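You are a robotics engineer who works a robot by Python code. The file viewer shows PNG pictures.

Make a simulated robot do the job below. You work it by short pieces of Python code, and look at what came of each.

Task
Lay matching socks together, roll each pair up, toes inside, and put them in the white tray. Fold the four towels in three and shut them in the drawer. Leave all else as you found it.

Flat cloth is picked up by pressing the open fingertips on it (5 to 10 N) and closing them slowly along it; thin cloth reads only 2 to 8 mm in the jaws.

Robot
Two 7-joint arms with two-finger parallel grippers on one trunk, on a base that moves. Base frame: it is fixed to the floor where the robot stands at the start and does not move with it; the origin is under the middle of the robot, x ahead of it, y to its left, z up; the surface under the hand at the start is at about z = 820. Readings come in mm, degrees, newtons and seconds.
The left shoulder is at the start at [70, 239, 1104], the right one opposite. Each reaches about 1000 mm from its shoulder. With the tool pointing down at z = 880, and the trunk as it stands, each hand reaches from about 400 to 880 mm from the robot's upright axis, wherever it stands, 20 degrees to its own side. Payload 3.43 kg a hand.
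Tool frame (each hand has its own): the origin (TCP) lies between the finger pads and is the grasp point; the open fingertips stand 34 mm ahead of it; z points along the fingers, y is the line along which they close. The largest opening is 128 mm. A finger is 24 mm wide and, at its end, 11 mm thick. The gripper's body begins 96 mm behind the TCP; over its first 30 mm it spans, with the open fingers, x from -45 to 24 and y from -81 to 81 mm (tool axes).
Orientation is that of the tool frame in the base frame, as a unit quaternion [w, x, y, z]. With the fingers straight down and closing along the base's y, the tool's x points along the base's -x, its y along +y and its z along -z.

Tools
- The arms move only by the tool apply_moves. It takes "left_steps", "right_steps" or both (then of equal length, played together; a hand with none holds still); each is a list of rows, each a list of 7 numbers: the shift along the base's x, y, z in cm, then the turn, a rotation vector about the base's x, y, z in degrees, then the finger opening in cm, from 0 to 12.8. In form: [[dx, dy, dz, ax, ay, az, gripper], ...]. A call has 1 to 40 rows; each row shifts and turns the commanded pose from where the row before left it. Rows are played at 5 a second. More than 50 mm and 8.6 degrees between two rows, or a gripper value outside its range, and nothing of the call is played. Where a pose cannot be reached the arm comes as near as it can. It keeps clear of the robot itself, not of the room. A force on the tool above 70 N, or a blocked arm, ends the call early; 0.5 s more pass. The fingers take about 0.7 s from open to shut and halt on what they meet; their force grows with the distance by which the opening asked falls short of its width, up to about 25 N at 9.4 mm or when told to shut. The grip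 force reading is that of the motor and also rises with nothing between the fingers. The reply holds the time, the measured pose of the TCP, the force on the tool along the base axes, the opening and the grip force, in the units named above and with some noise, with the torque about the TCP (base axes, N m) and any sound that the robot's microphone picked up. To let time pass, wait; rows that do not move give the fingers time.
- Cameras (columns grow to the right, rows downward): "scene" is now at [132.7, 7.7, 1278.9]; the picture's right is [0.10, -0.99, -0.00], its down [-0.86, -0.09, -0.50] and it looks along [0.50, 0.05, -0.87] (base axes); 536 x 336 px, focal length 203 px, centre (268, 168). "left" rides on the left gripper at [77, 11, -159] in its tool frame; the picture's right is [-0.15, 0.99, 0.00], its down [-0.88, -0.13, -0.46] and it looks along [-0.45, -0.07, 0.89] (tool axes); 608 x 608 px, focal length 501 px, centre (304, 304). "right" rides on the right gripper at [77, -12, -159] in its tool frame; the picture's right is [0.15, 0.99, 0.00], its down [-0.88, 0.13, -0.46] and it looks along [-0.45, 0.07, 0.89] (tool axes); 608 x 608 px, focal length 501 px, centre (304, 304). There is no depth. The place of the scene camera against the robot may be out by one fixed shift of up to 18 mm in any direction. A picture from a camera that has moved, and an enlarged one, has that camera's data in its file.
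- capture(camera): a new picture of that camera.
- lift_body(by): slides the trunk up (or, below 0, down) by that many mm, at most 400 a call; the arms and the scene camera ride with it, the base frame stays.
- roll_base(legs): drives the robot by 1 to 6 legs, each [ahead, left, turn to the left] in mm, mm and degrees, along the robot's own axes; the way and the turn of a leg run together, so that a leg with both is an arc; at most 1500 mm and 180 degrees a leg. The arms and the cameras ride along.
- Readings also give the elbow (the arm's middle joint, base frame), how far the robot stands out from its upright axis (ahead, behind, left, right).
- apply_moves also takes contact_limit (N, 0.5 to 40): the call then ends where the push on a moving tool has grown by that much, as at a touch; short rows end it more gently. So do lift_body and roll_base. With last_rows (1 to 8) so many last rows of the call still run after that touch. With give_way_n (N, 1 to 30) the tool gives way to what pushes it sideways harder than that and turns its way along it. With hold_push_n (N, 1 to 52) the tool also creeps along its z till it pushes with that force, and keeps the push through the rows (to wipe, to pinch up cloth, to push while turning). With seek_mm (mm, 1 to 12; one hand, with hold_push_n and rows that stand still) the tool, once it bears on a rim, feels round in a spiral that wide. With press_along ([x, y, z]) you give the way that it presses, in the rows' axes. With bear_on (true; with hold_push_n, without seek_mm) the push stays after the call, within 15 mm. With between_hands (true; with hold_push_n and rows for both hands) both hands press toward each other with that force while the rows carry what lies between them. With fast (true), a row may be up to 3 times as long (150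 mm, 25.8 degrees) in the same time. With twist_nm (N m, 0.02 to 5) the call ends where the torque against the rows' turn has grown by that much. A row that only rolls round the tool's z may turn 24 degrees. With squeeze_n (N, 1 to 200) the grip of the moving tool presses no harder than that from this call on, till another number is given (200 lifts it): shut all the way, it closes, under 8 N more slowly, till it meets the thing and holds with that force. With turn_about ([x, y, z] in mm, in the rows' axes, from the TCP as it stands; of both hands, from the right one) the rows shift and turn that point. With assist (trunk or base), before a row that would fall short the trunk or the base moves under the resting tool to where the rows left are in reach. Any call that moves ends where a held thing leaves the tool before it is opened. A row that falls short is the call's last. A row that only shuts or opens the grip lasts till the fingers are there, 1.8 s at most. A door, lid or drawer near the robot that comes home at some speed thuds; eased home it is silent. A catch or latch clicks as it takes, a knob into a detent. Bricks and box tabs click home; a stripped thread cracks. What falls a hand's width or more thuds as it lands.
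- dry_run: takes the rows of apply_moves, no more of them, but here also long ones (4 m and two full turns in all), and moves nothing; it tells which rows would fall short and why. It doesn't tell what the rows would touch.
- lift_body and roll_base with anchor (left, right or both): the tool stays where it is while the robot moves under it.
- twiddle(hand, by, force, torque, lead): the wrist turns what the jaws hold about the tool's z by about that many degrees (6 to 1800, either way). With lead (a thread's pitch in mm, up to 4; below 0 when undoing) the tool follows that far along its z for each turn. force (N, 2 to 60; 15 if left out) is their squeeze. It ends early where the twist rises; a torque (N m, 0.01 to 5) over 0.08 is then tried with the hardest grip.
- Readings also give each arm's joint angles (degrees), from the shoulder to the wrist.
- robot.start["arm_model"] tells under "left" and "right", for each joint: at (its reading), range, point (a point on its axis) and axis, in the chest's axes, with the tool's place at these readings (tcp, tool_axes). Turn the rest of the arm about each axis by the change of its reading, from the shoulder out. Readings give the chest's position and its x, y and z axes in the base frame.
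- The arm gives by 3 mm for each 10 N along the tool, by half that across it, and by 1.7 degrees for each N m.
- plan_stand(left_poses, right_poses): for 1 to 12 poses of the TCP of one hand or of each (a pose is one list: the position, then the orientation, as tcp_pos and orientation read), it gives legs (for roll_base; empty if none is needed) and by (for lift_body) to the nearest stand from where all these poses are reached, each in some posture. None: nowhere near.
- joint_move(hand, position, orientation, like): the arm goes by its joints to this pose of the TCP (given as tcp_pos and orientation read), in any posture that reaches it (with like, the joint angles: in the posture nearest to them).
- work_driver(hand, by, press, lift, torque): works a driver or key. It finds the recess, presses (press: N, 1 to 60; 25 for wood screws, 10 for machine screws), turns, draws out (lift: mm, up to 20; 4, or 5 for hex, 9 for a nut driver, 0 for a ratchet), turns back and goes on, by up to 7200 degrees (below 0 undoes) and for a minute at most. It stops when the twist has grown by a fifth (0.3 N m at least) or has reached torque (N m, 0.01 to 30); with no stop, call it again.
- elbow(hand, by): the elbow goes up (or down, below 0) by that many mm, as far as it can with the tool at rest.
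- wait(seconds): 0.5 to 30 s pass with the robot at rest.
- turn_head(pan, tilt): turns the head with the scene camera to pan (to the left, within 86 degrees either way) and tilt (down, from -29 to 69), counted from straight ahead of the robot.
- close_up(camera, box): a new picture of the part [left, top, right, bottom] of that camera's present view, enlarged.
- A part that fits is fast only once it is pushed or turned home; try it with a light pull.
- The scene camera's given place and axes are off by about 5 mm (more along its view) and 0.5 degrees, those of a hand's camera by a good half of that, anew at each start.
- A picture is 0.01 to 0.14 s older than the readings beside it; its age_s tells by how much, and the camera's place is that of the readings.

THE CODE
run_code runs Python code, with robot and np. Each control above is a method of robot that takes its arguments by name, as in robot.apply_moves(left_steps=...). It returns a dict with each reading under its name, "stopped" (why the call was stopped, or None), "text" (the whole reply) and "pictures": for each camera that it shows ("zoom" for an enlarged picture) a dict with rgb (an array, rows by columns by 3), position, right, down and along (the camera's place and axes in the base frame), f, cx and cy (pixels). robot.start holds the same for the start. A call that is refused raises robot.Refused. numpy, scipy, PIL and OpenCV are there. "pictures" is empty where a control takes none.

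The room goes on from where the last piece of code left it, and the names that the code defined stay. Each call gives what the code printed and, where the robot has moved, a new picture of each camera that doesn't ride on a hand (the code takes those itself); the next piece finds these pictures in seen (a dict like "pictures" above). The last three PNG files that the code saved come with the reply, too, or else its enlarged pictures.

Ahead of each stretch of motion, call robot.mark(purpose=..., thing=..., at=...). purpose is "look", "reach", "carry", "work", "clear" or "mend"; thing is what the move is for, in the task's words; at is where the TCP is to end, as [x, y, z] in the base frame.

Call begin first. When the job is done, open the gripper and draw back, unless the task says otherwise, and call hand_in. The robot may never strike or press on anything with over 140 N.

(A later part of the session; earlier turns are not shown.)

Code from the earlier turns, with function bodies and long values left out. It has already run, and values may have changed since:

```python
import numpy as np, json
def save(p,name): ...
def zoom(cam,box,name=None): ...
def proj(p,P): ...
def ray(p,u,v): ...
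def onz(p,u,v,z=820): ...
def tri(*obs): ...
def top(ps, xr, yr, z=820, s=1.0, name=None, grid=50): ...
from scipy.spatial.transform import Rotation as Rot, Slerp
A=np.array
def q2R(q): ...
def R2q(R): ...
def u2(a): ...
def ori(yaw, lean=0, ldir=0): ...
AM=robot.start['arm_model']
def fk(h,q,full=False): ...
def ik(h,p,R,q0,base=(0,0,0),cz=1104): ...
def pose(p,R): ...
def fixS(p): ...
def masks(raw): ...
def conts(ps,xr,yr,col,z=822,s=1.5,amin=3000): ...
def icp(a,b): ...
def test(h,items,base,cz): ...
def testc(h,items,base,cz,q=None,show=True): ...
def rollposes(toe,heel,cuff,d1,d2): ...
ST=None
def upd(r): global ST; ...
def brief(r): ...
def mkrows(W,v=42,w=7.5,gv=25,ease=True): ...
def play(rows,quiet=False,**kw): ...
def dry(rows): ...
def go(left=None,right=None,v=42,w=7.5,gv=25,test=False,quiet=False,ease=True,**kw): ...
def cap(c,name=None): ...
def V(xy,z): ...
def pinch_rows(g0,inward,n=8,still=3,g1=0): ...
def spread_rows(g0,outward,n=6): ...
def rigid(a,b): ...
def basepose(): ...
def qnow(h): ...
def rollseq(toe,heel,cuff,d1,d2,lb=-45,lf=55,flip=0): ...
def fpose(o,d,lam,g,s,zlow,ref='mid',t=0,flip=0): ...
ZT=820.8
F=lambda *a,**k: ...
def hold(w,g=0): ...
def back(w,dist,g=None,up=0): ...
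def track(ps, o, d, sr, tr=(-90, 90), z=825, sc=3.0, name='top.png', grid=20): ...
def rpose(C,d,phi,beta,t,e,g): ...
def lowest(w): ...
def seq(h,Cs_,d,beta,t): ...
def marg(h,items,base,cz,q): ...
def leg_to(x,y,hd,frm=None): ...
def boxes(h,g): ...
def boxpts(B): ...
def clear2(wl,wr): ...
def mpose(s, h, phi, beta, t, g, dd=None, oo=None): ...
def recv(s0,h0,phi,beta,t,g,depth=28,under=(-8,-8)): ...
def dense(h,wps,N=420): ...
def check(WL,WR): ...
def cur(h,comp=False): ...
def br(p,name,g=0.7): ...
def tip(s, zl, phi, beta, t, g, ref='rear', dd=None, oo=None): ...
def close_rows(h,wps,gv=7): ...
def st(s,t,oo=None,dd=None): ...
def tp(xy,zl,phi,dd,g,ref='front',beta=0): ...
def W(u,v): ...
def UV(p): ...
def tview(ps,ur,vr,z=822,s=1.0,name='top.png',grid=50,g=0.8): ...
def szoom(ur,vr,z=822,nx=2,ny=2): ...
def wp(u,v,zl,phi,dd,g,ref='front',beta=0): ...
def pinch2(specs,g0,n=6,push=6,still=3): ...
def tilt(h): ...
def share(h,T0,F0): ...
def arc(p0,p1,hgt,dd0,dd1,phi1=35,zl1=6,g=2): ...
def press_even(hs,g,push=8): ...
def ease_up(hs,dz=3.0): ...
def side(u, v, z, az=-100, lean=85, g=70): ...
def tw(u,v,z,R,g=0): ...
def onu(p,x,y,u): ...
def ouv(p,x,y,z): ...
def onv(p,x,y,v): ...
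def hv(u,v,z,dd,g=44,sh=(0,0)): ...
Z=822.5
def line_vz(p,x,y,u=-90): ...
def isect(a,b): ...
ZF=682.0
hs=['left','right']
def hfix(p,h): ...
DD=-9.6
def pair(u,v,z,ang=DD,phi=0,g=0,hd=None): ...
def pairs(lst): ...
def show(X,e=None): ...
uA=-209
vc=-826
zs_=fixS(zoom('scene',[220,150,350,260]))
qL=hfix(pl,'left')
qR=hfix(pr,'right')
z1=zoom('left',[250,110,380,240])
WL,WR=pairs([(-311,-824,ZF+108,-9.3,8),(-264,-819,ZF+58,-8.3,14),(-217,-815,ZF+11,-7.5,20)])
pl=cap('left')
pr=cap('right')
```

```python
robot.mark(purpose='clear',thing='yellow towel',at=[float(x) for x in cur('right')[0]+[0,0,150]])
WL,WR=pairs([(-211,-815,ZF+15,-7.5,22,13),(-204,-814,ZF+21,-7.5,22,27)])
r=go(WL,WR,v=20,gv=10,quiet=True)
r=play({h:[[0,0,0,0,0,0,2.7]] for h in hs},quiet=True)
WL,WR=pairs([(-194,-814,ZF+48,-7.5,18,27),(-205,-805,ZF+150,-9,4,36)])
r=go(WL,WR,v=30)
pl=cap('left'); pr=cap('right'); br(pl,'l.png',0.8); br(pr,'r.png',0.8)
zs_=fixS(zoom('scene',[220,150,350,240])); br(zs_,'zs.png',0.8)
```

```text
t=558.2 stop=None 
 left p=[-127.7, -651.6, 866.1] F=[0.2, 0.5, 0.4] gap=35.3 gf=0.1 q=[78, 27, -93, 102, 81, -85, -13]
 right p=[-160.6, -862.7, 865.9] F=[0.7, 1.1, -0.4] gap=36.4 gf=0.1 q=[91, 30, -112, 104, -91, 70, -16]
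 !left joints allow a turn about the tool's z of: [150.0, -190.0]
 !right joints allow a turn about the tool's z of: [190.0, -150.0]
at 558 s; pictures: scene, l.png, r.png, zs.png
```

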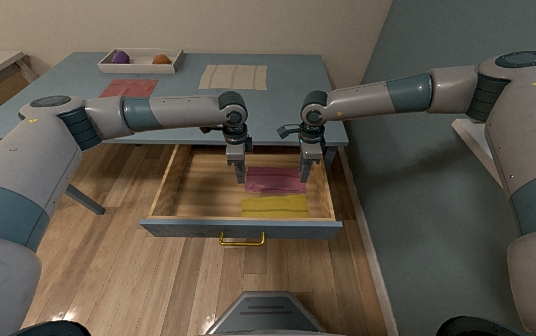

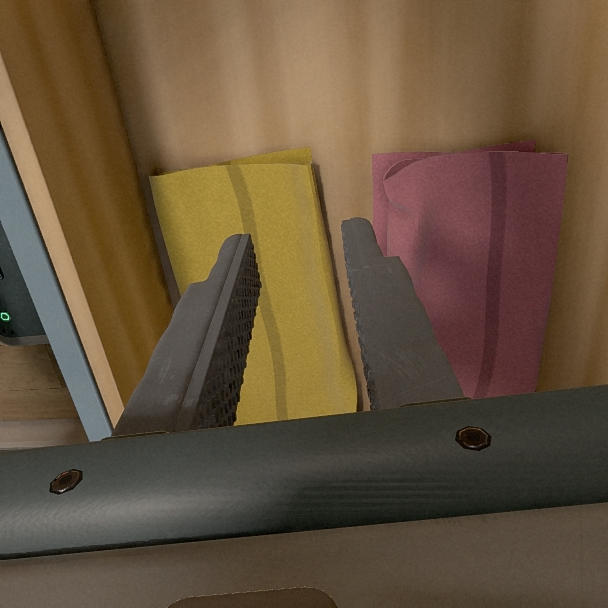

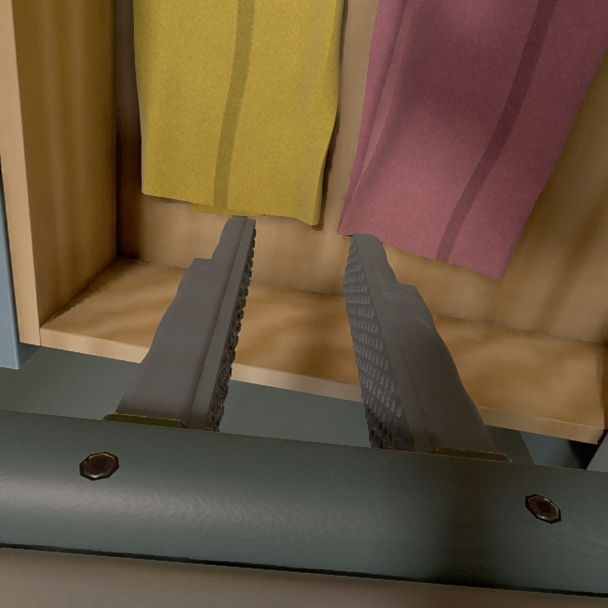

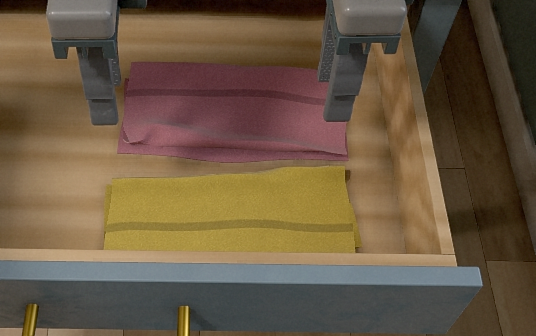

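```python
s1=fixS(cap('scene'))
print('table far edge',ouv(s1,73,52.5,ZT),ouv(s1,322,55,ZT))
zz=szoom((320,800),(-830,-200),nx=1,ny=1)
_=tview(zz,(320,820),(-830,-200),z=822.5,s=1.2,name='top.png')
zw=fixS(zoom('scene',[0,20,120,110])); br(zw,'zw.png',0.7)
for th,bu,bv in ((-50,-205,-200),(-50,-215,-190),(-50,-230,-190),(-55,-215,-190)):
    bB=(*W(bu,bv),-10+th); out=[]
    for h,P in (('left',(607,-538)),('right',(379,-538))):
        w=wp(*P,0,0,-100,44,'mid')
        out.append(marg(h,[(w[0],w[1])],bB,1231,A([75,10,-80,60,75,-80,-60.]) if h=='left' else A([90,0,-115,49,-86,62,-0.])))
    print(th,bu,bv,out)
```

```text
table far edge [806.6 510.5 820.8] [  777.2 -1142.    820.8]
-50 -205 -200 [(0, 557, 33, [array([  76.,   28.,  -79.,   36.,   80.,  -82., -123.])]), (10, 448, 3, [array([  76.,  -20.,  -90.,   42., -102.,   82.,   13.])])]
-50 -215 -190 [(0, 553, 23, [array([  77.,   23.,  -79.,   25.,   79.,  -82., -129.])]), (17, 448, 3, [array([  76.,  -20.,  -90.,   40., -102.,   81.,   11.])])]
-50 -230 -190 [(4, 548, 8, [array([  78.,   18.,  -79.,   10.,   81.,  -80., -138.])]), (29, 448, 3, [array([  76.,  -20.,  -90.,   40., -102.,   80.,   11.])])]
-55 -215 -190 [(0, 561, 33, [array([  75.,   35.,  -79.,   39.,   80.,  -82., -122.])]), (45, 447, 3, [array([  75.,  -20.,  -90.,   47., -104.,   79.,   13.])])]
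at 558 s; pictures: top.png, zw.png
```

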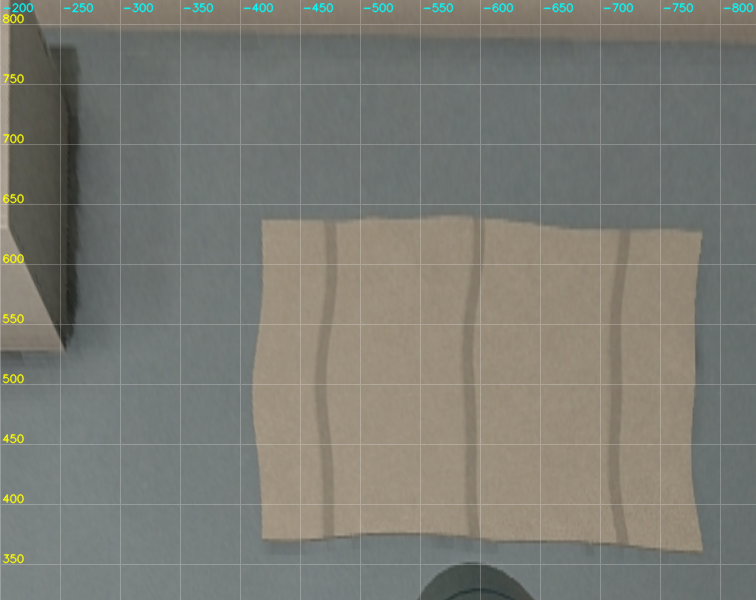

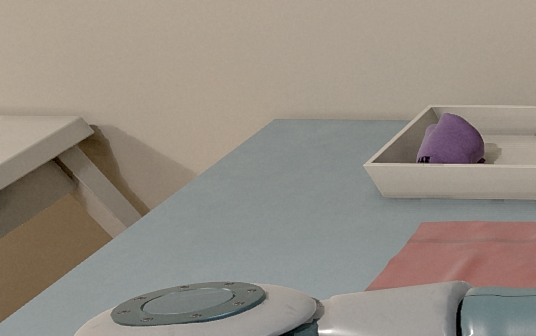

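```python
for cz in (1231,1180):
  for th,bu,bv in ((-46,-200,-200),(-43,-200,-200),(-40,-200,-200),(-44,-190,-205),(-42,-195,-210)):
    bB=(*W(bu,bv),-10+th); out=[]
    for h,P in (('left',(610,-534)),('right',(385,-534))):
        w=wp(*P,0,0,-100,44,'mid')
        m_=marg(h,[(w[0],w[1])],bB,cz,A([75,20,-80,40,75,-80,-120.]) if h=='left' else A([80,-10,-100,49,-96,72,0.]))
        out.append((m_[0],m_[2],m_[3][0].astype(int).tolist()))
    print(cz,th,bu,bv,out)
print(AM['right']['range'],AM['left']['range'])
```

```text
1231 -46 -200 -200 [(0, 25, [76, 20, -78, 27, 78, -82, -127]), (0, 6, [80, -17, -99, 43, -92, 79, 15])]
1231 -43 -200 -200 [(3, 8, [78, 9, -77, 10, 77, -80, -137]), (0, 11, [80, -12, -99, 49, -92, 79, 19])]
1231 -40 -200 -200 [(12, 8, [78, 6, -78, 10, 78, -79, -136]), (0, 16, [81, -7, -99, 54, -92, 78, 22])]
1231 -44 -190 -205 [(0, 28, [76, 19, -78, 30, 78, -83, -125]), (0, 11, [80, -12, -99, 52, -93, 78, 21])]
1231 -42 -195 -210 [(0, 18, [77, 13, -78, 20, 78, -82, -132]), (0, 13, [81, -10, -99, 54, -93, 78, 22])]
1180 -46 -200 -200 [(0, 28, [80, 23, -78, 34, 78, -87, -124]), (0, 8, [84, -15, -97, 47, -90, 82, 17])]
1180 -43 -200 -200 [(0, 20, [81, 15, -78, 22, 78, -86, -130]), (0, 12, [85, -11, -97, 53, -90, 82, 21])]
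1180 -40 -200 -200 [(6, 8, [82, 6, -73, 10, 72, -84, -137]), (0, 17, [85, -6, -98, 58, -90, 81, 24])]
1180 -44 -190 -205 [(0, 28, [80, 22, -78, 36, 78, -87, -122]), (0, 12, [85, -11, -98, 55, -90, 82, 22])]
1180 -42 -195 -210 [(0, 27, [80, 17, -78, 29, 78, -86, -127]), (0, 14, [85, -9, -98, 57, -90, 81, 24])]
[[-66.0, 170.0], [-23.0, 147.0], [-147.0, 147.0], [2.0, 144.0], [-164.0, 164.0], [-115.0, 115.0], [-172.0, 172.0]] [[-66.0, 170.0], [-23.0, 147.0], [-147.0, 147.0], [2.0, 144.0], [-164.0, 164.0], [-115.0, 115.0], [-172.0, 172.0]]
at 558 s; pictures: none, as the robot has not moved
```

```python
def rel(w,bnew):
    # pose to take now so that after driving to bnew the tool is at w
    bx,by,bh=basepose(); Rz=Rot.from_euler('z',bh-bnew[2],degrees=True)
    p=Rz.apply(w[0]-A([bnew[0],bnew[1],0]))+A([bx,by,0]); return (p,Rz*w[1],w[2])
bB=(*W(-197,-198),-55)
TL=rel(hv(606,-534,950,-100),bB); TR=rel(hv(384,-534,950,-100),bB)
print(UV(TL[0]),UV(TR[0]))
WL=[(V(W(-140,-620),940),ori(-115),44),TL]; WR=[(V(W(-170,-830),940),ori(-115),44),TR]
check(WL,WR); t_=go(WL,WR,test=True)
if 'every row' in t_:
    robot.mark(purpose='reach',thing='beige towel',at=[float(x) for x in V(W(384,-534),860)])
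    r=go(WL,WR,quiet=True)
    m1=(*W(-640,-330),-24); m2=(*W(-450,-135),-42)
    r=upd(robot.roll_base(legs=[leg_to(*m1),leg_to(*m2,frm=m1),leg_to(*bB,frm=m2)])); brief(r); print(UV(basepose()),basepose())
    pl=cap('left'); pr=cap('right'); br(pl,'l.png',0.8); br(pr,'r.png',0.8)
```

```text
[  47.1247389  -450.09314188] [-108.47711778 -608.43474159]
hand clearance 42.6 lowest Lf,Lb,Rf,Rb [  9.5 135.3   9.3 135.3]
DRY 11 every row is in reach
t=568.4 stop=None 
 left p=[694.8, -642.9, 948.1] F=[0.3, -0.2, 0.5] gap=44.4 gf=0.1 q=[86, 25, -88, 42, 88, -88, -118]
 right p=[477.1, -602.9, 949.2] F=[1.8, 0.3, 0.7] gap=44.4 gf=0.0 q=[93, -12, -104, 56, -80, 79, 21]
[-197.13472567 -196.72071557] (-33.3, -159.5, -55.7)
at 568 s; pictures: scene, l.png, r.png
```

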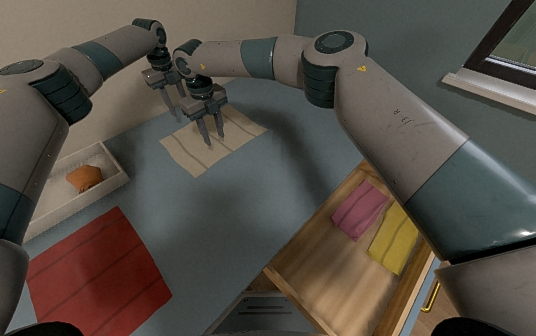

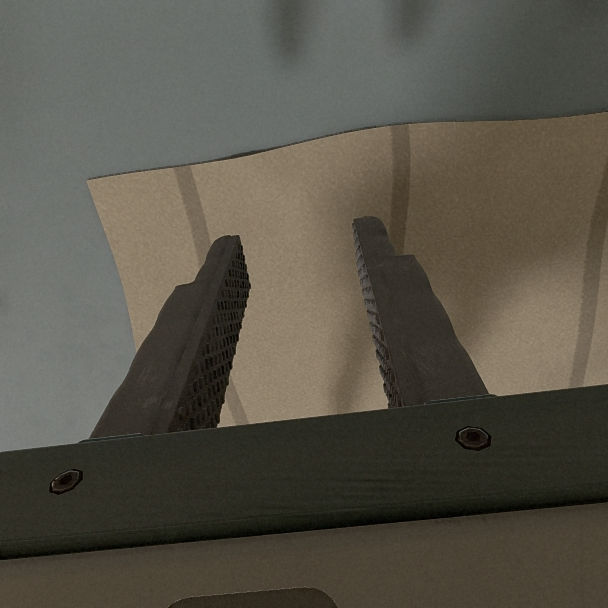

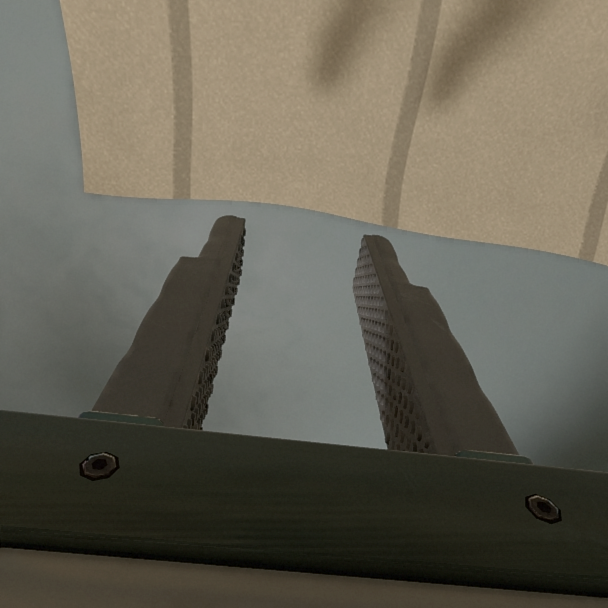

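```python
qL=hfix(pl,'left'); qR=hfix(pr,'right')
Lp=[ouv(qL,*a,Z) for a in ((87,180),(181,166),(230,158),(270,149),(310,140),(350,132),(400,125),(520,120))]
Rp=[ouv(qR,*a,Z) for a in ((85,192),(181,199),(230,200),(270,204),(310,210),(350,219),(390,228),(589,261))]
print(A(Lp)[:,:2]); print(A(Rp)[:,:2])
print('end edge',[ouv(qL,*a,Z) for a in ((110,260),(133,350))],[ouv(qR,*a,Z) for a in ((76,100),(61,5))])
print(UV(cur('left')[0]),UV(cur('right')[0]))
z1=zoom('left',[150,90,400,220]); br(z1,'zl.png',0.6)
```

```text
[[ 631.  -428.8]
 [ 630.4 -483.6]
 [ 630.4 -511.6]
 [ 631.7 -534.5]
 [ 633.1 -557. ]
 [ 633.8 -579. ]
 [ 633.3 -606.1]
 [ 625.8 -669.9]]
[[ 366.7 -421.4]
 [ 370.4 -476.4]
 [ 373.8 -504.6]
 [ 374.8 -527.9]
 [ 374.5 -551.5]
 [ 372.4 -575.7]
 [ 370.3 -600.3]
 [ 366.8 -726.1]]
end edge [array([ 581.9, -425.7,  822.5]), array([ 516.8, -419.6,  822.5])] [array([ 416.4, -419.2,  822.5]), array([ 459.8, -414.5,  822.5])]
[ 603.84532838 -546.34354521] [ 382.50675344 -544.75444337]
at 568 s; pictures: zl.png
```

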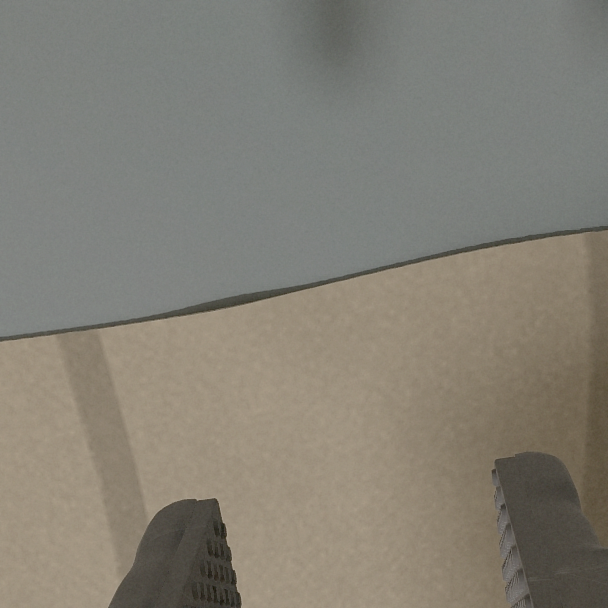

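```python
dd=-101.5
PL=(612.5,-540.5); PR=(393.5,-533.5)
WL=[wp(*PL,3,0,dd,44,'mid')]; WR=[wp(*PR,3,0,dd,44,'mid')]
check(WL,WR); t_=go(WL,WR,test=True)
if 'every row' in t_:
    r=go(WL,WR,v=36,quiet=True)
    pl0=cap('left'); pr0=cap('right')
    robot.mark(purpose='work',thing='beige towel: pinch at the third line',at=[float(x) for x in cur('right')[0]])
    press_even(hs,44)
    r=pinch2({'left':(0,0),'right':(0,0)},44,n=7,push=7,still=0)
    r=ease_up(hs)
    pl=cap('left'); pr=cap('right'); br(pl,'l.png',0.7); br(pr,'r.png',0.7)
```

```text
hand clearance 56.1 lowest Lf,Lb,Rf,Rb [  3. 133.   3. 133.]
DRY 4 every row is in reach
{'left': (np.float64(25.7), np.float64(7.4), array([-1.4, -2.5, -8.7])), 'right': (np.float64(-10.7), np.float64(11.7), array([-0.8,  0.8, -7.4]))} [855.7, 855.4]
{'left': (np.float64(8.4), np.float64(2.1), array([-0.6, -1.1, -6.9])), 'right': (np.float64(-10.1), np.float64(4.7), array([-0.9,  0.8, -6.7]))} [855.7, 855.4]
t=580.5 stop=None 
 left p=[703.7, -638.7, 855.7] F=[0.9, -0.3, 7.2] gap=8.8 gf=3.9 q=[79, 22, -86, 34, 85, -80, -124]
 right p=[489.6, -592.2, 855.5] F=[3.1, 0.6, 6.2] gap=7.0 gf=2.8 q=[84, -16, -107, 46, -83, 75, 18]
 !left joints allow a turn about the tool's z of: [40.0, -300.0]
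 !right joints allow a turn about the tool's z of: [150.0, -190.0]
t=581.7 stop=None 
 left p=[704.1, -638.2, 855.9] F=[-0.5, 0.6, 2.6] gap=2.4 gf=16.4 q=[79, 23, -86, 34, 85, -80, -124]
 right p=[489.2, -593.1, 856.6] F=[2.0, 0.1, 0.1] gap=2.4 gf=22.5 q=[84, -16, -107, 47, -83, 75, 19]
 !left joints allow a turn about the tool's z of: [40.0, -300.0]
 !right joints allow a turn about the tool's z of: [150.0, -190.0]
at 582 s; pictures: scene, l.png, r.png
```

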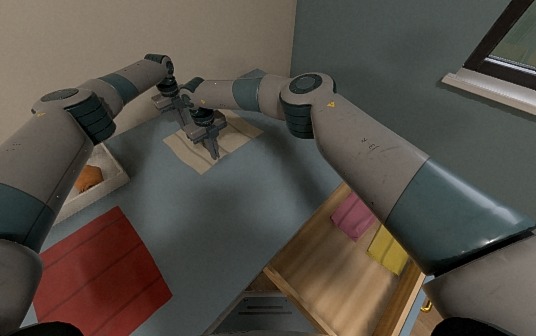

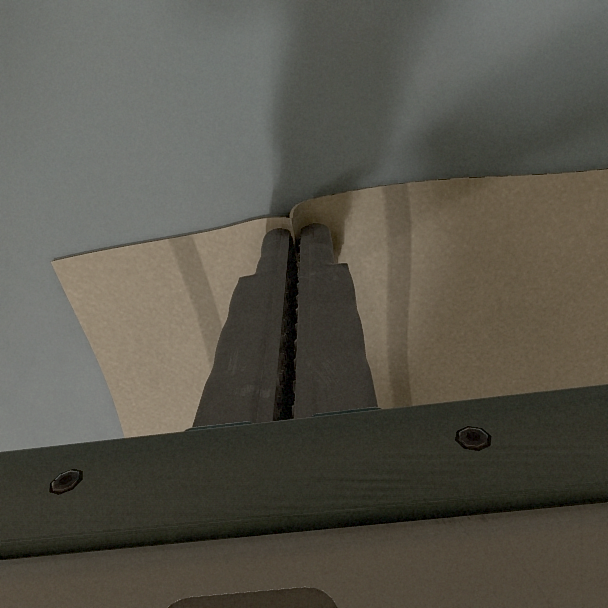

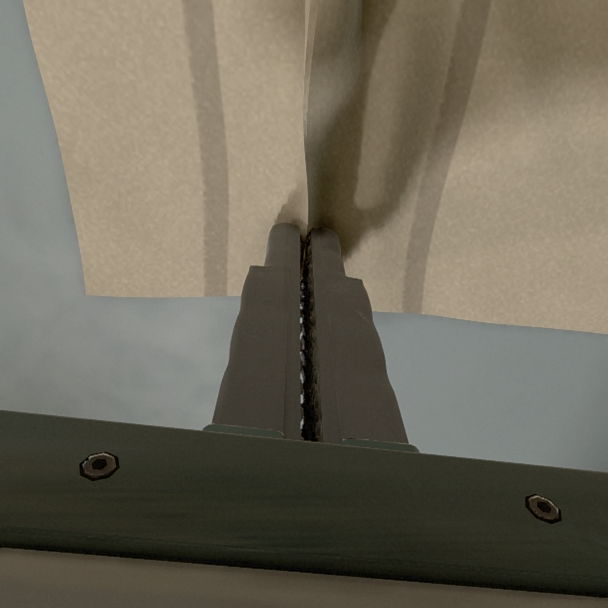

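```python
qL=hfix(pl,'left'); qR=hfix(pr,'right')
for h,q,c,s2 in (('left',qL,(51,261),(396,183)),('right',qR,(86,295),(412,313))):
    P=cur(h)[0]; a=(onz(q,*c,Z)-P)@u2(dd); b=(onz(q,*s2,Z)-P)@u2(dd)
    print(h,'short',round(-a,1),'long',round(b+185,1),'ridge',round((178+a-b)/2,1))
pL=cur('left')[0]; pR=cur('right')[0]; d0=np.linalg.norm(pL-pR); c=UV((pL+pR)/2); print(d0,c)
HD=d0/2-1.0
bx,by,bh=basepose(); e=UV(A([bx,by])+520*u2(bh)[:2])
WL,WR=pairs([(c[0]-3,c[1]-5,890,-101),(c[0]-35,c[1]-20,1000,-95),(c[0]-130,c[1]-35,1080,-82),(c[0]-240,c[1]-35,1092,-67),(e[0],e[1],1092,bh)])
check(WL,WR); t_=go(WL,WR,test=True)
if 'every row' in t_:
    robot.mark(purpose='carry',thing='beige towel',at=[float(x) for x in V(W(-170,-650),975)])
    r=go(WL,WR,v=34)
    print(np.linalg.norm(cur('left')[0]-cur('right')[0]))
    if min(ST['left_finger_gap'],ST['right_finger_gap'])>1:
        m1=(*W(-450,-140),-40); m2=(*W(-625,-330),-22); m3=(*W(-680,-545),-10)
        r=upd(robot.roll_base(legs=[leg_to(*m1),leg_to(*m2,frm=m1),leg_to(*m3,frm=m2)])); brief(r); print(UV(basepose()),basepose())
    pl=cap('left'); pr=cap('right'); br(pl,'l.png',0.8); br(pr,'r.png',0.8)
    zs_=fixS(zoom('scene',[180,70,380,240])); br(zs_,'zs.png',0.8)
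```

```text
left short 101.1 long 226.6 ridge 17.7
right short 88.7 long 237.2 ridge 18.5
219.5892687351048 [ 502.45484833 -536.55525793]
hand clearance 53.9 lowest Lf,Lb,Rf,Rb [ -0.  129.4   1.8 131.6]
DRY 15 every row is in reach
t=586.8 stop=None 
 left p=[349.5, -527.9, 1126.7] F=[0.7, -0.1, 0.6] gap=2.4 gf=16.4 q=[102, 31, -84, 113, 105, -98, -7]
 right p=[169.8, -650.2, 1125.1] F=[2.0, 0.2, 0.7] gap=2.4 gf=22.0 q=[108, 32, -92, 114, -73, 90, -9]
 !left joints allow a turn about the tool's z of: [160.0, -210.0]
 !right joints allow a turn about the tool's z of: [210.0, -160.0]
217.3751135709882
t=592.4 stop=None 
 left p=[-40.6, -402.2, 1127.1] F=[0.5, 0.2, -0.1] gap=2.4 gf=16.7 q=[102, 31, -84, 113, 105, -98, -7]
 right p=[-76.7, -616.1, 1125.3] F=[0.3, 1.0, 0.3] gap=2.4 gf=21.9 q=[108, 32, -92, 113, -73, 91, -9]
[-678.95184126 -551.47692359] (-569.4, -425.2, -9.4)
at 593 s; pictures: scene, l.png, r.png, zs.png
```

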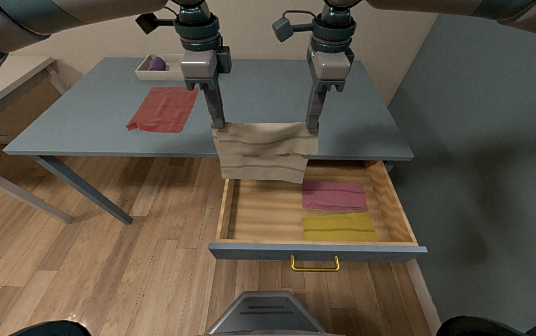

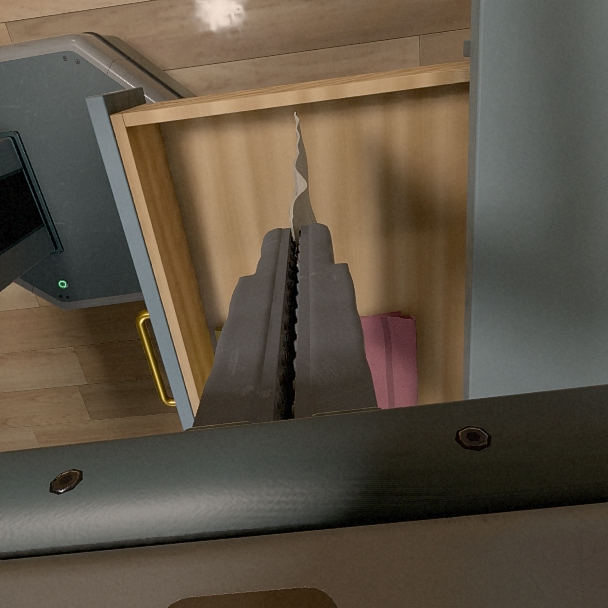

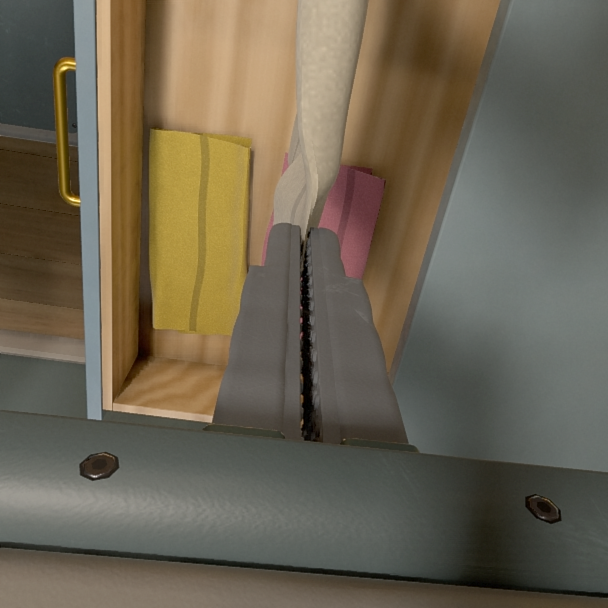

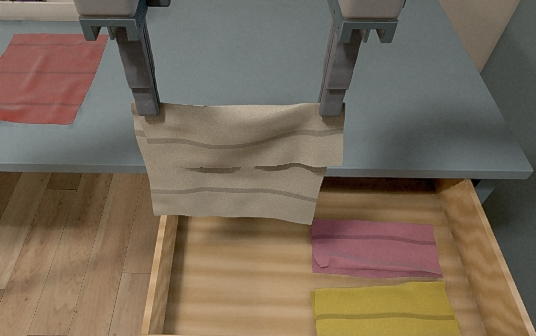

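```python
qL=hfix(pl,'left'); qR=hfix(pr,'right')
X,e=tri((qL,295,112),(zs_,154,215)); print('bottom left',show(X,e),'tips',UV(cur('left')[0]),UV(cur('right')[0]),cur('left')[0][2]-34)
print([onu(zs_,x,y,UV(X)[0]) for x,y in ((154,215),(220,216),(270,218),(311,224))])
print('short edge',[onu(zs_,x,y,UV(X)[0]-6) for x,y in ((146,165),(210,170),(270,167),(300,164),(343,165))])
print('left wall',ouv(qL,160,124,682),ouv(qL,460,86,682),ouv(qL,128,125,787),ouv(qL,460,82,787))
print('table edge',ouv(qL,482,10,ZT),ouv(qL,470,390,ZT),ouv(qR,508,0,ZT),ouv(qR,400,380,ZT))
print('pink left',ouv(zs_,312,222,686),ouv(zs_,312,272,684),'yellow left',ouv(zs_,313,290,686),ouv(qR,150,128,686),ouv(qR,252,137,684))
```

```text
bottom left (array([-162.6, -405. ,  865.1]), array([0.2, 0.2])) tips [-162.17940955 -437.00118892] [-160.58762423 -653.9202665 ] 1093.1
[array([-162.6, -404.7,  864.9]), array([-162.6, -515.5,  863.1]), array([-162.6, -599.8,  858. ]), array([-162.6, -671.4,  840.4])]
short edge [array([-168.6, -417.8,  997.4]), array([-168.6, -507.4,  987.4]), array([-168.6, -592.8,  994.5]), array([-168.6, -634.4, 1001.2]), array([-168.6, -694.9,  999.6])]
left wall [-322.5 -415.9  682. ] [  17.9 -423.   682. ] [-323.1 -403.   787. ] [ -11.6 -408.8  787. ]
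table edge [  -3.9 -354.4  820.8] [  -8.  -733.5  820.8] [ -14.1 -518.6  820.8] [  -7.5 -891.3  820.8]
pink left [ -55.3 -704.   686. ] [-174.8 -692.8  684. ] yellow left [-214.4 -690.7  686. ] [-327.8 -686.7  686. ] [-212.  -678.3  684. ]
at 593 s; pictures: none, as the robot has not moved
```

```python
uA=-167; vc=-557
WL,WR=pairs([(uA-4,vc,ZF+262),(uA+4,vc,ZF+230),(uA+62,vc,ZF+172),(uA+120,vc,ZF+115,DD,-6)])
L2,R2=pairs([(uA+12,vc+6,ZF+11,DD,-20)])
check(WL+L2,WR+R2); t_=go(WL+L2,WR+R2,test=True,v=24)
if 'every row' in t_:
    robot.mark(purpose='work',thing='beige towel: fold in three in the drawer',at=[float(x) for x in WR[-1][0]])
    r=go(WL,WR,v=24)
    pl=cap('left'); pr=cap('right'); br(pl,'l.png',0.8); br(pr,'r.png',0.8)
    zs_=fixS(zoom('scene',[200,140,340,250])); br(zs_,'zs.png',0.8)
```

```text
hand clearance 54.4 lowest Lf,Lb,Rf,Rb [-131.9  -33.3 -131.9  -33.3]
DRY 23 every row is in reach
t=597.7 stop=None 
 left p=[66.5, -432.6, 830.6] F=[0.5, 0.1, 0.1] gap=2.4 gf=16.5 q=[78, 26, -98, 94, 72, -76, -18]
 right p=[30.0, -647.4, 830.6] F=[0.9, 1.5, 0.6] gap=2.4 gf=22.0 q=[83, 28, -105, 96, -104, 70, -18]
 !left joints allow a turn about the tool's z of: [150.0, -220.0]
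 !right joints allow a turn about the tool's z of: [220.0, -150.0]
at 598 s; pictures: scene, l.png, r.png, zs.png
```

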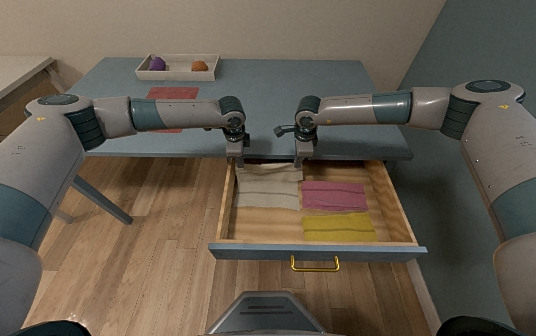

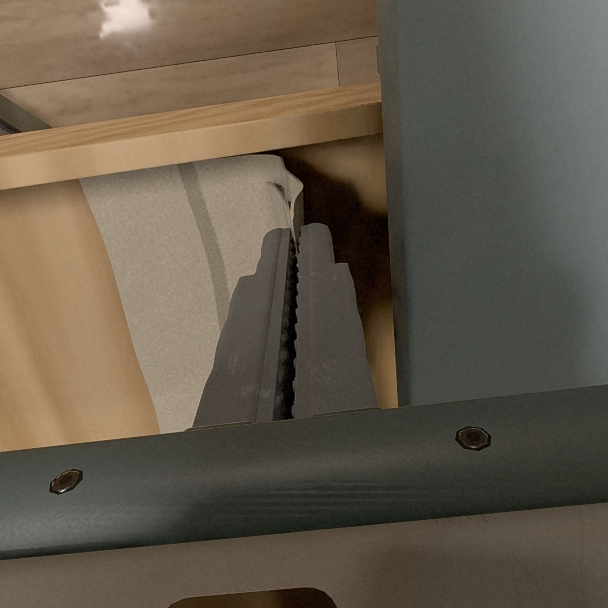

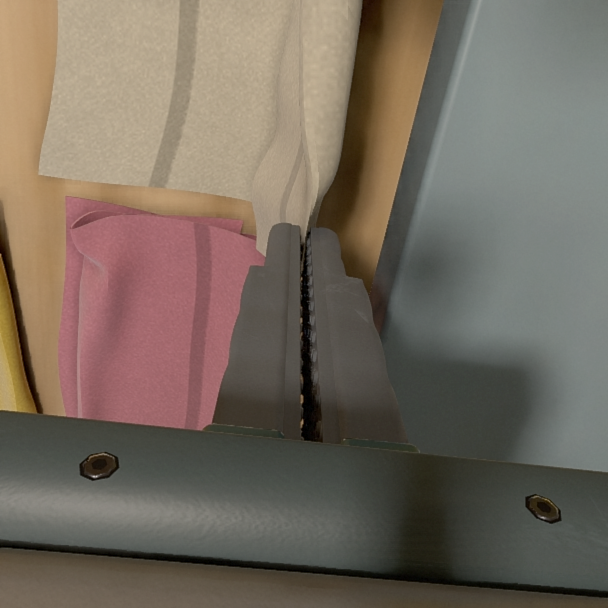

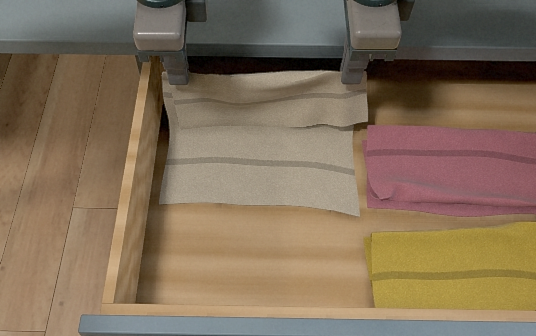

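```python
qL=hfix(pl,'left'); qR=hfix(pr,'right')
print([ouv(qL,*a,684) for a in ((80,181),(120,300),(160,430),(186,163),(265,154))])
print([ouv(qR,*a,684) for a in ((39,175),(55,60),(58,5),(158,187),(250,200))])
print([ouv(zs_,x,y,684) for x,y in ((160,203),(220,204),(270,206),(320,209),(359,216))])
print(UV(cur('left')[0]),UV(cur('right')[0]),cur('left')[0][2]-34)
WL,WR=pairs([(-58,-555,ZF+111,DD,-7),(-108,-551,ZF+59,-10.8,-13),(-157,-547,ZF+11,-12,-20)])
check(WL,WR)
r=go(WL,WR,v=20)
pl=cap('left'); pr=cap('right'); br(pl,'l.png',0.8); br(pr,'r.png',0.8)
```

```text
[array([-162.9, -422.4,  684. ]), array([-163.1, -501. ,  684. ]), array([-166.1, -611. ,  684. ]), array([-100.3, -422.1,  684. ]), array([ -53.6, -424.5,  684. ])]
[array([-186.8, -679.3,  684. ]), array([-174.3, -616.7,  684. ]), array([-171.4, -590.9,  684. ]), array([-119.9, -677.6,  684. ]), array([ -64.7, -678.6,  684. ])]
[array([-171.2, -423.2,  684. ]), array([-172.1, -501.7,  684. ]), array([-174.5, -567.1,  684. ]), array([-178.4, -632.1,  684. ]), array([-187.9, -681.9,  684. ])]
[ -51.4275946  -448.34162478] [ -50.07344903 -666.21648862] 796.6
hand clearance 54.5 lowest Lf,Lb,Rf,Rb [-131.9  -33.3 -131.9  -33.3]
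t=600.3 stop=None 
 left p=[-44.1, -402.8, 725.7] F=[0.3, -0.5, -0.2] gap=2.4 gf=16.5 q=[66, 31, -107, 115, 36, -75, 6]
 right p=[-88.2, -615.6, 725.7] F=[1.9, 1.6, 0.4] gap=2.4 gf=22.2 q=[70, 28, -114, 116, -143, 74, 16]
 !left joints allow a turn about the tool's z of: [210.0, -250.0]
 !right joints allow a turn about the tool's z of: [200.0, -210.0]
at 600 s; pictures: scene, l.png, r.png
```

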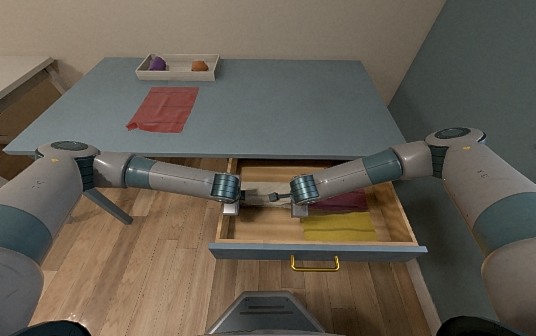

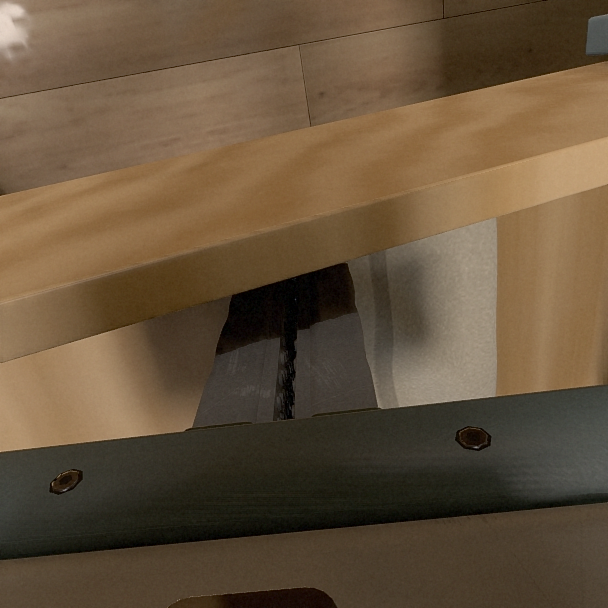

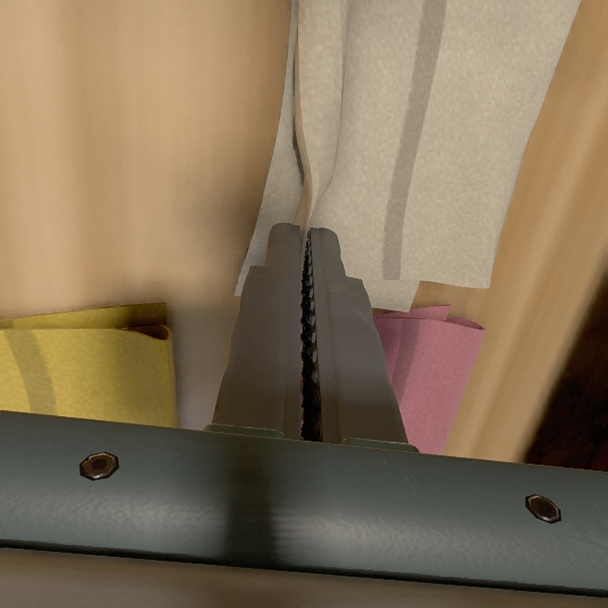

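```python
robot.mark(purpose='clear',thing='beige towel',at=[float(x) for x in cur('right')[0]+[0,0,150]])
WL,WR=pairs([(-163,-547,ZF+15,-12,-22,13),(-171,-547,ZF+20,-12,-22,28)])
r=go(WL,WR,v=20,gv=10,quiet=True)
r=play({h:[[0,0,0,0,0,0,2.8]] for h in hs},quiet=True)
WL,WR=pairs([(-181,-547,ZF+48,-12,-18,28),(-172,-548,ZF+150,-10,-4,38)])
r=go(WL,WR,v=30)
pl=cap('left'); pr=cap('right'); br(pl,'l.png',0.8); br(pr,'r.png',0.8)
zs_=fixS(zoom('scene',[210,150,340,250])); br(zs_,'zs.png',0.8)
```

```text
t=603.6 stop=None 
 left p=[-52.8, -402.1, 866.7] F=[0.4, 0.1, 0.2] gap=37.4 gf=0.0 q=[80, 32, -98, 119, 72, -82, -2]
 right p=[-90.6, -616.7, 865.4] F=[0.7, 0.8, -0.3] gap=37.4 gf=0.1 q=[86, 32, -105, 119, -107, 76, 1]
 !left joints allow a turn about the tool's z of: [170.0, -190.0]
 !right joints allow a turn about the tool's z of: [190.0, -180.0]
at 604 s; pictures: scene, l.png, r.png, zs.png
```

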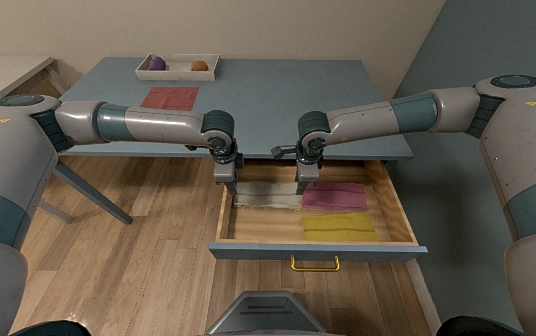

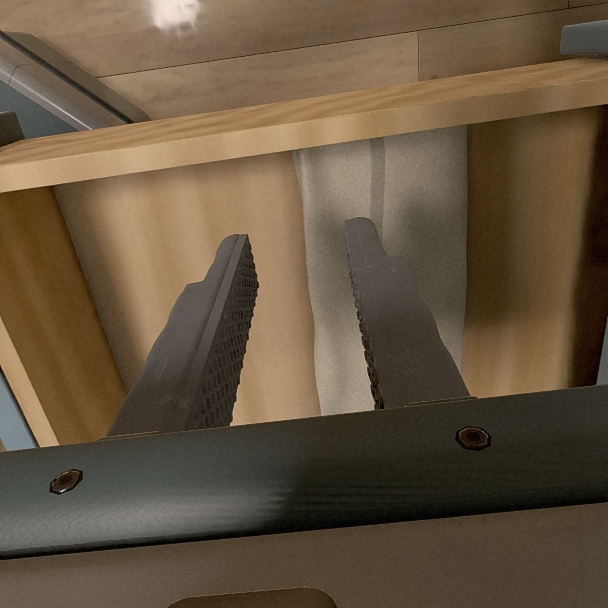

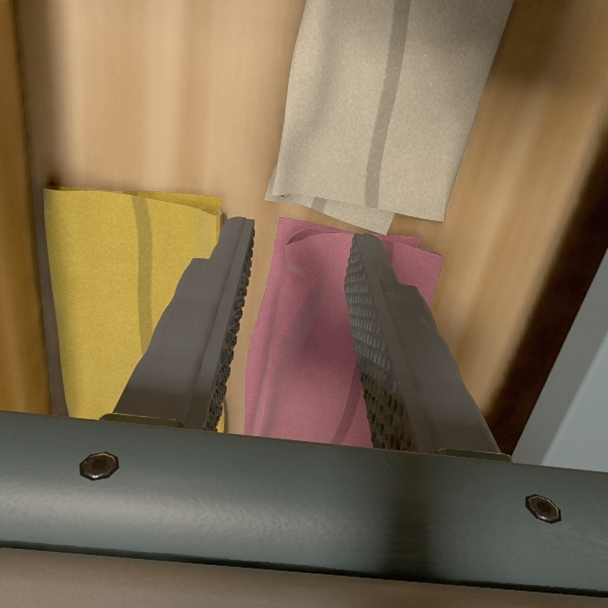

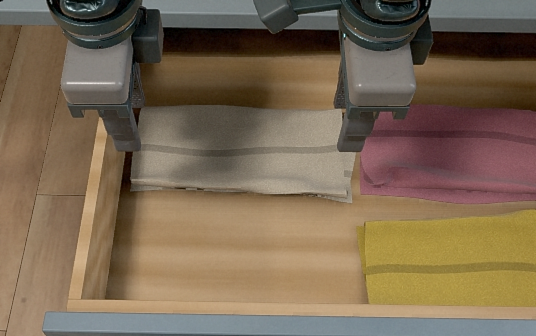

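```python
bR=(*W(-340,-85),-10)
TL=rel(hv(350,28,945,-10),bR); TR=rel(hv(350,-192,945,-10),bR)
WL=[(V(W(-120,-438),925),ori(-100),44),TL]; WR=[(V(W(-120,-658),925),ori(-100),44),TR]
check(WL,WR); t_=go(WL,WR,test=True)
if 'every row' in t_:
    robot.mark(purpose='reach',thing='red towel',at=[float(x) for x in V(W(350,-192),860)])
    r=go(WL,WR,quiet=True)
    m1=(*W(-595,-235),-10)
    r=upd(robot.roll_base(legs=[leg_to(*m1),leg_to(*bR,frm=m1)])); brief(r); print(UV(basepose()),basepose())
    pl=cap('left'); pr=cap('right'); br(pl,'l.png',0.7); br(pr,'r.png',0.7)
    zz=szoom((50,500),(-260,110),nx=2,ny=1)
    _=tview(zz,(50,500),(-260,110),z=822.5,s=1.7,name='top.png',g=0.7)
```

```text
hand clearance 55.6 lowest Lf,Lb,Rf,Rb [ 10.  136.1   8.7 134.7]
DRY 7 every row is in reach
t=610.2 stop=None 
 left p=[543.1, -31.8, 944.6] F=[0.7, 0.1, 0.1] gap=43.8 gf=0.1 q=[87, 23, -92, 80, 87, -87, -33]
 right p=[505.0, -247.9, 945.5] F=[1.0, 1.0, 0.2] gap=42.3 gf=0.0 q=[91, 22, -98, 80, -88, 82, -32]
[-345.844295    -82.40718184] (-159.9, -21.1, -10.0)
at 610 s; pictures: scene, l.png, r.png, top.png
```

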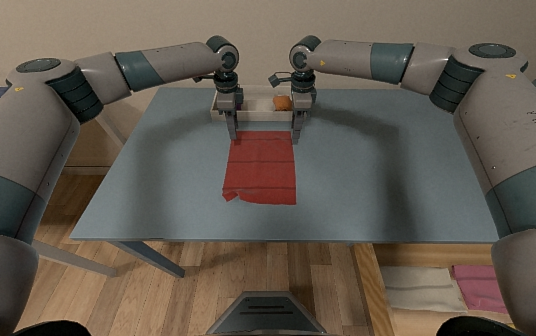

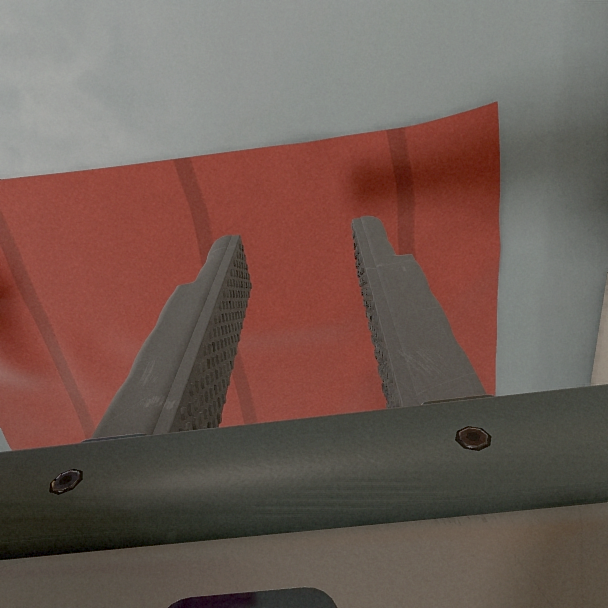

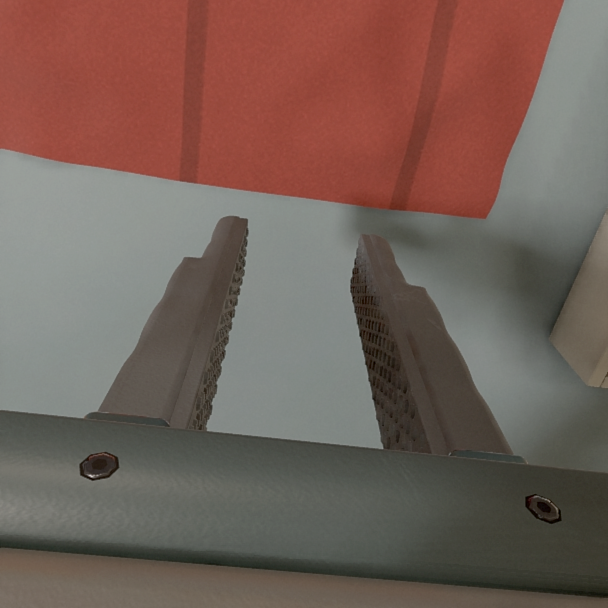

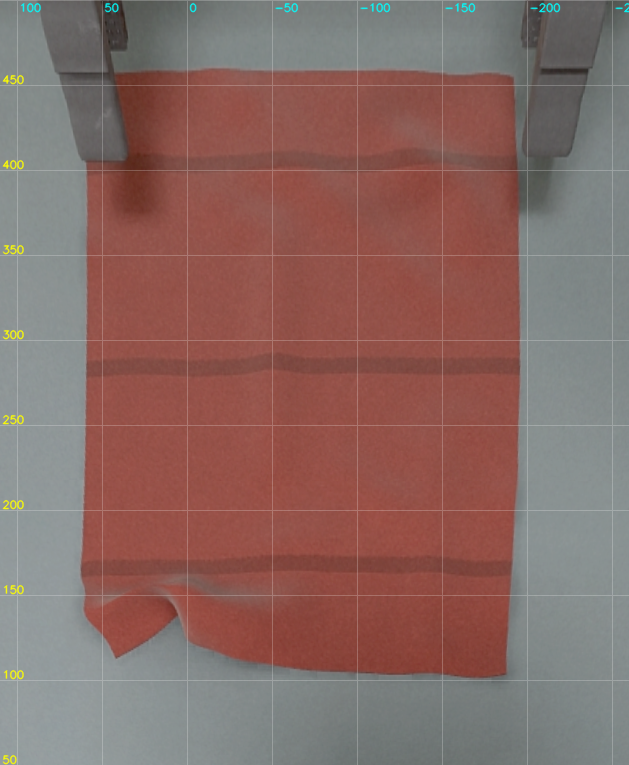

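```python
qL=hfix(pl,'left'); qR=hfix(pr,'right')
Lp=A([ouv(qL,*a,Z) for a in ((497,101),(395,128),(340,137),(300,143),(250,149),(182,158))])
Rp=A([ouv(qR,*a,Z) for a in ((487,218),(399,209),(340,202),(290,196),(240,189),(188,181))])
print(Lp[:,:2]); print(Rp[:,:2])
uL=Lp[0,0]-107; uR=Rp[0,0]-107
PL=(uL,np.interp(uL,Lp[::-1,0],Lp[::-1,1])-19); PR=(uR,np.interp(uR,Rp[::-1,0],Rp[::-1,1])+19)
dd=-10+np.degrees(np.arctan2(uR-uL,PL[1]-PR[1])); print(PL,PR,dd)
WL=[wp(*PL,3,0,dd,44,'mid')]; WR=[wp(*PR,3,0,dd,44,'mid')]
check(WL,WR); t_=go(WL,WR,test=True)
if 'every row' in t_ and abs(uL-350)<10 and abs(uR-350)<10:
    r=go(WL,WR,v=36,quiet=True)
    pl0=cap('left'); pr0=cap('right')
    robot.mark(purpose='work',thing='red towel: pinch at the third line',at=[float(x) for x in cur('right')[0]])
    press_even(hs,44)
    r=pinch2({'left':(0,0),'right':(0,0)},44,n=7,push=7,still=0)
    r=ease_up(hs)
    pl=cap('left'); pr=cap('right'); br(pl,'l.png',0.7); br(pr,'r.png',0.7)
```

```text
[[457.7  66.3]
 [404.1  60.6]
 [374.5  60.2]
 [352.7  60.3]
 [325.2  61.1]
 [287.4  61.8]]
[[ 458.3 -187.1]
 [ 406.2 -189.4]
 [ 371.6 -190.3]
 [ 342.7 -191. ]
 [ 314.1 -191.2]
 [ 284.8 -190.9]]
(np.float64(350.7), np.float64(41.35818181818181)) (np.float64(351.3), np.float64(-171.79169550173012)) -9.838717350717152
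hand clearance 50.2 lowest Lf,Lb,Rf,Rb [  3. 133.   3. 133.]
DRY 4 every row is in reach
{'left': (np.float64(5.3), np.float64(0.9), array([ 0.4, -1.2, -8.7])), 'right': (np.float64(-5.8), np.float64(-2.3), array([-0.7, -0.9, -9.2]))} [855.7, 855.4]
t=630.0 stop=None 
 left p=[547.8, -20.2, 855.8] F=[1.6, 0.4, 6.4] gap=8.0 gf=3.6 q=[79, 23, -92, 77, 81, -81, -35]
 right p=[511.6, -229.9, 855.5] F=[0.8, 0.5, 8.1] gap=7.7 gf=2.7 q=[83, 18, -100, 74, -93, 76, -33]
 !left joints allow a turn about the tool's z of: [130.0, -210.0]
 !right joints allow a turn about the tool's z of: [200.0, -130.0]
t=631.0 stop=None 
 left p=[547.6, -20.0, 856.1] F=[0.9, 0.2, 0.9] gap=2.4 gf=18.8 q=[79, 23, -92, 77, 81, -81, -35]
 right p=[511.2, -229.6, 855.7] F=[1.1, 0.9, 2.7] gap=2.4 gf=20.1 q=[83, 18, -100, 75, -93, 77, -33]
 !left joints allow a turn about the tool's z of: [130.0, -210.0]
 !right joints allow a turn about the tool's z of: [200.0, -130.0]
at 631 s; pictures: scene, l.png, r.png
```

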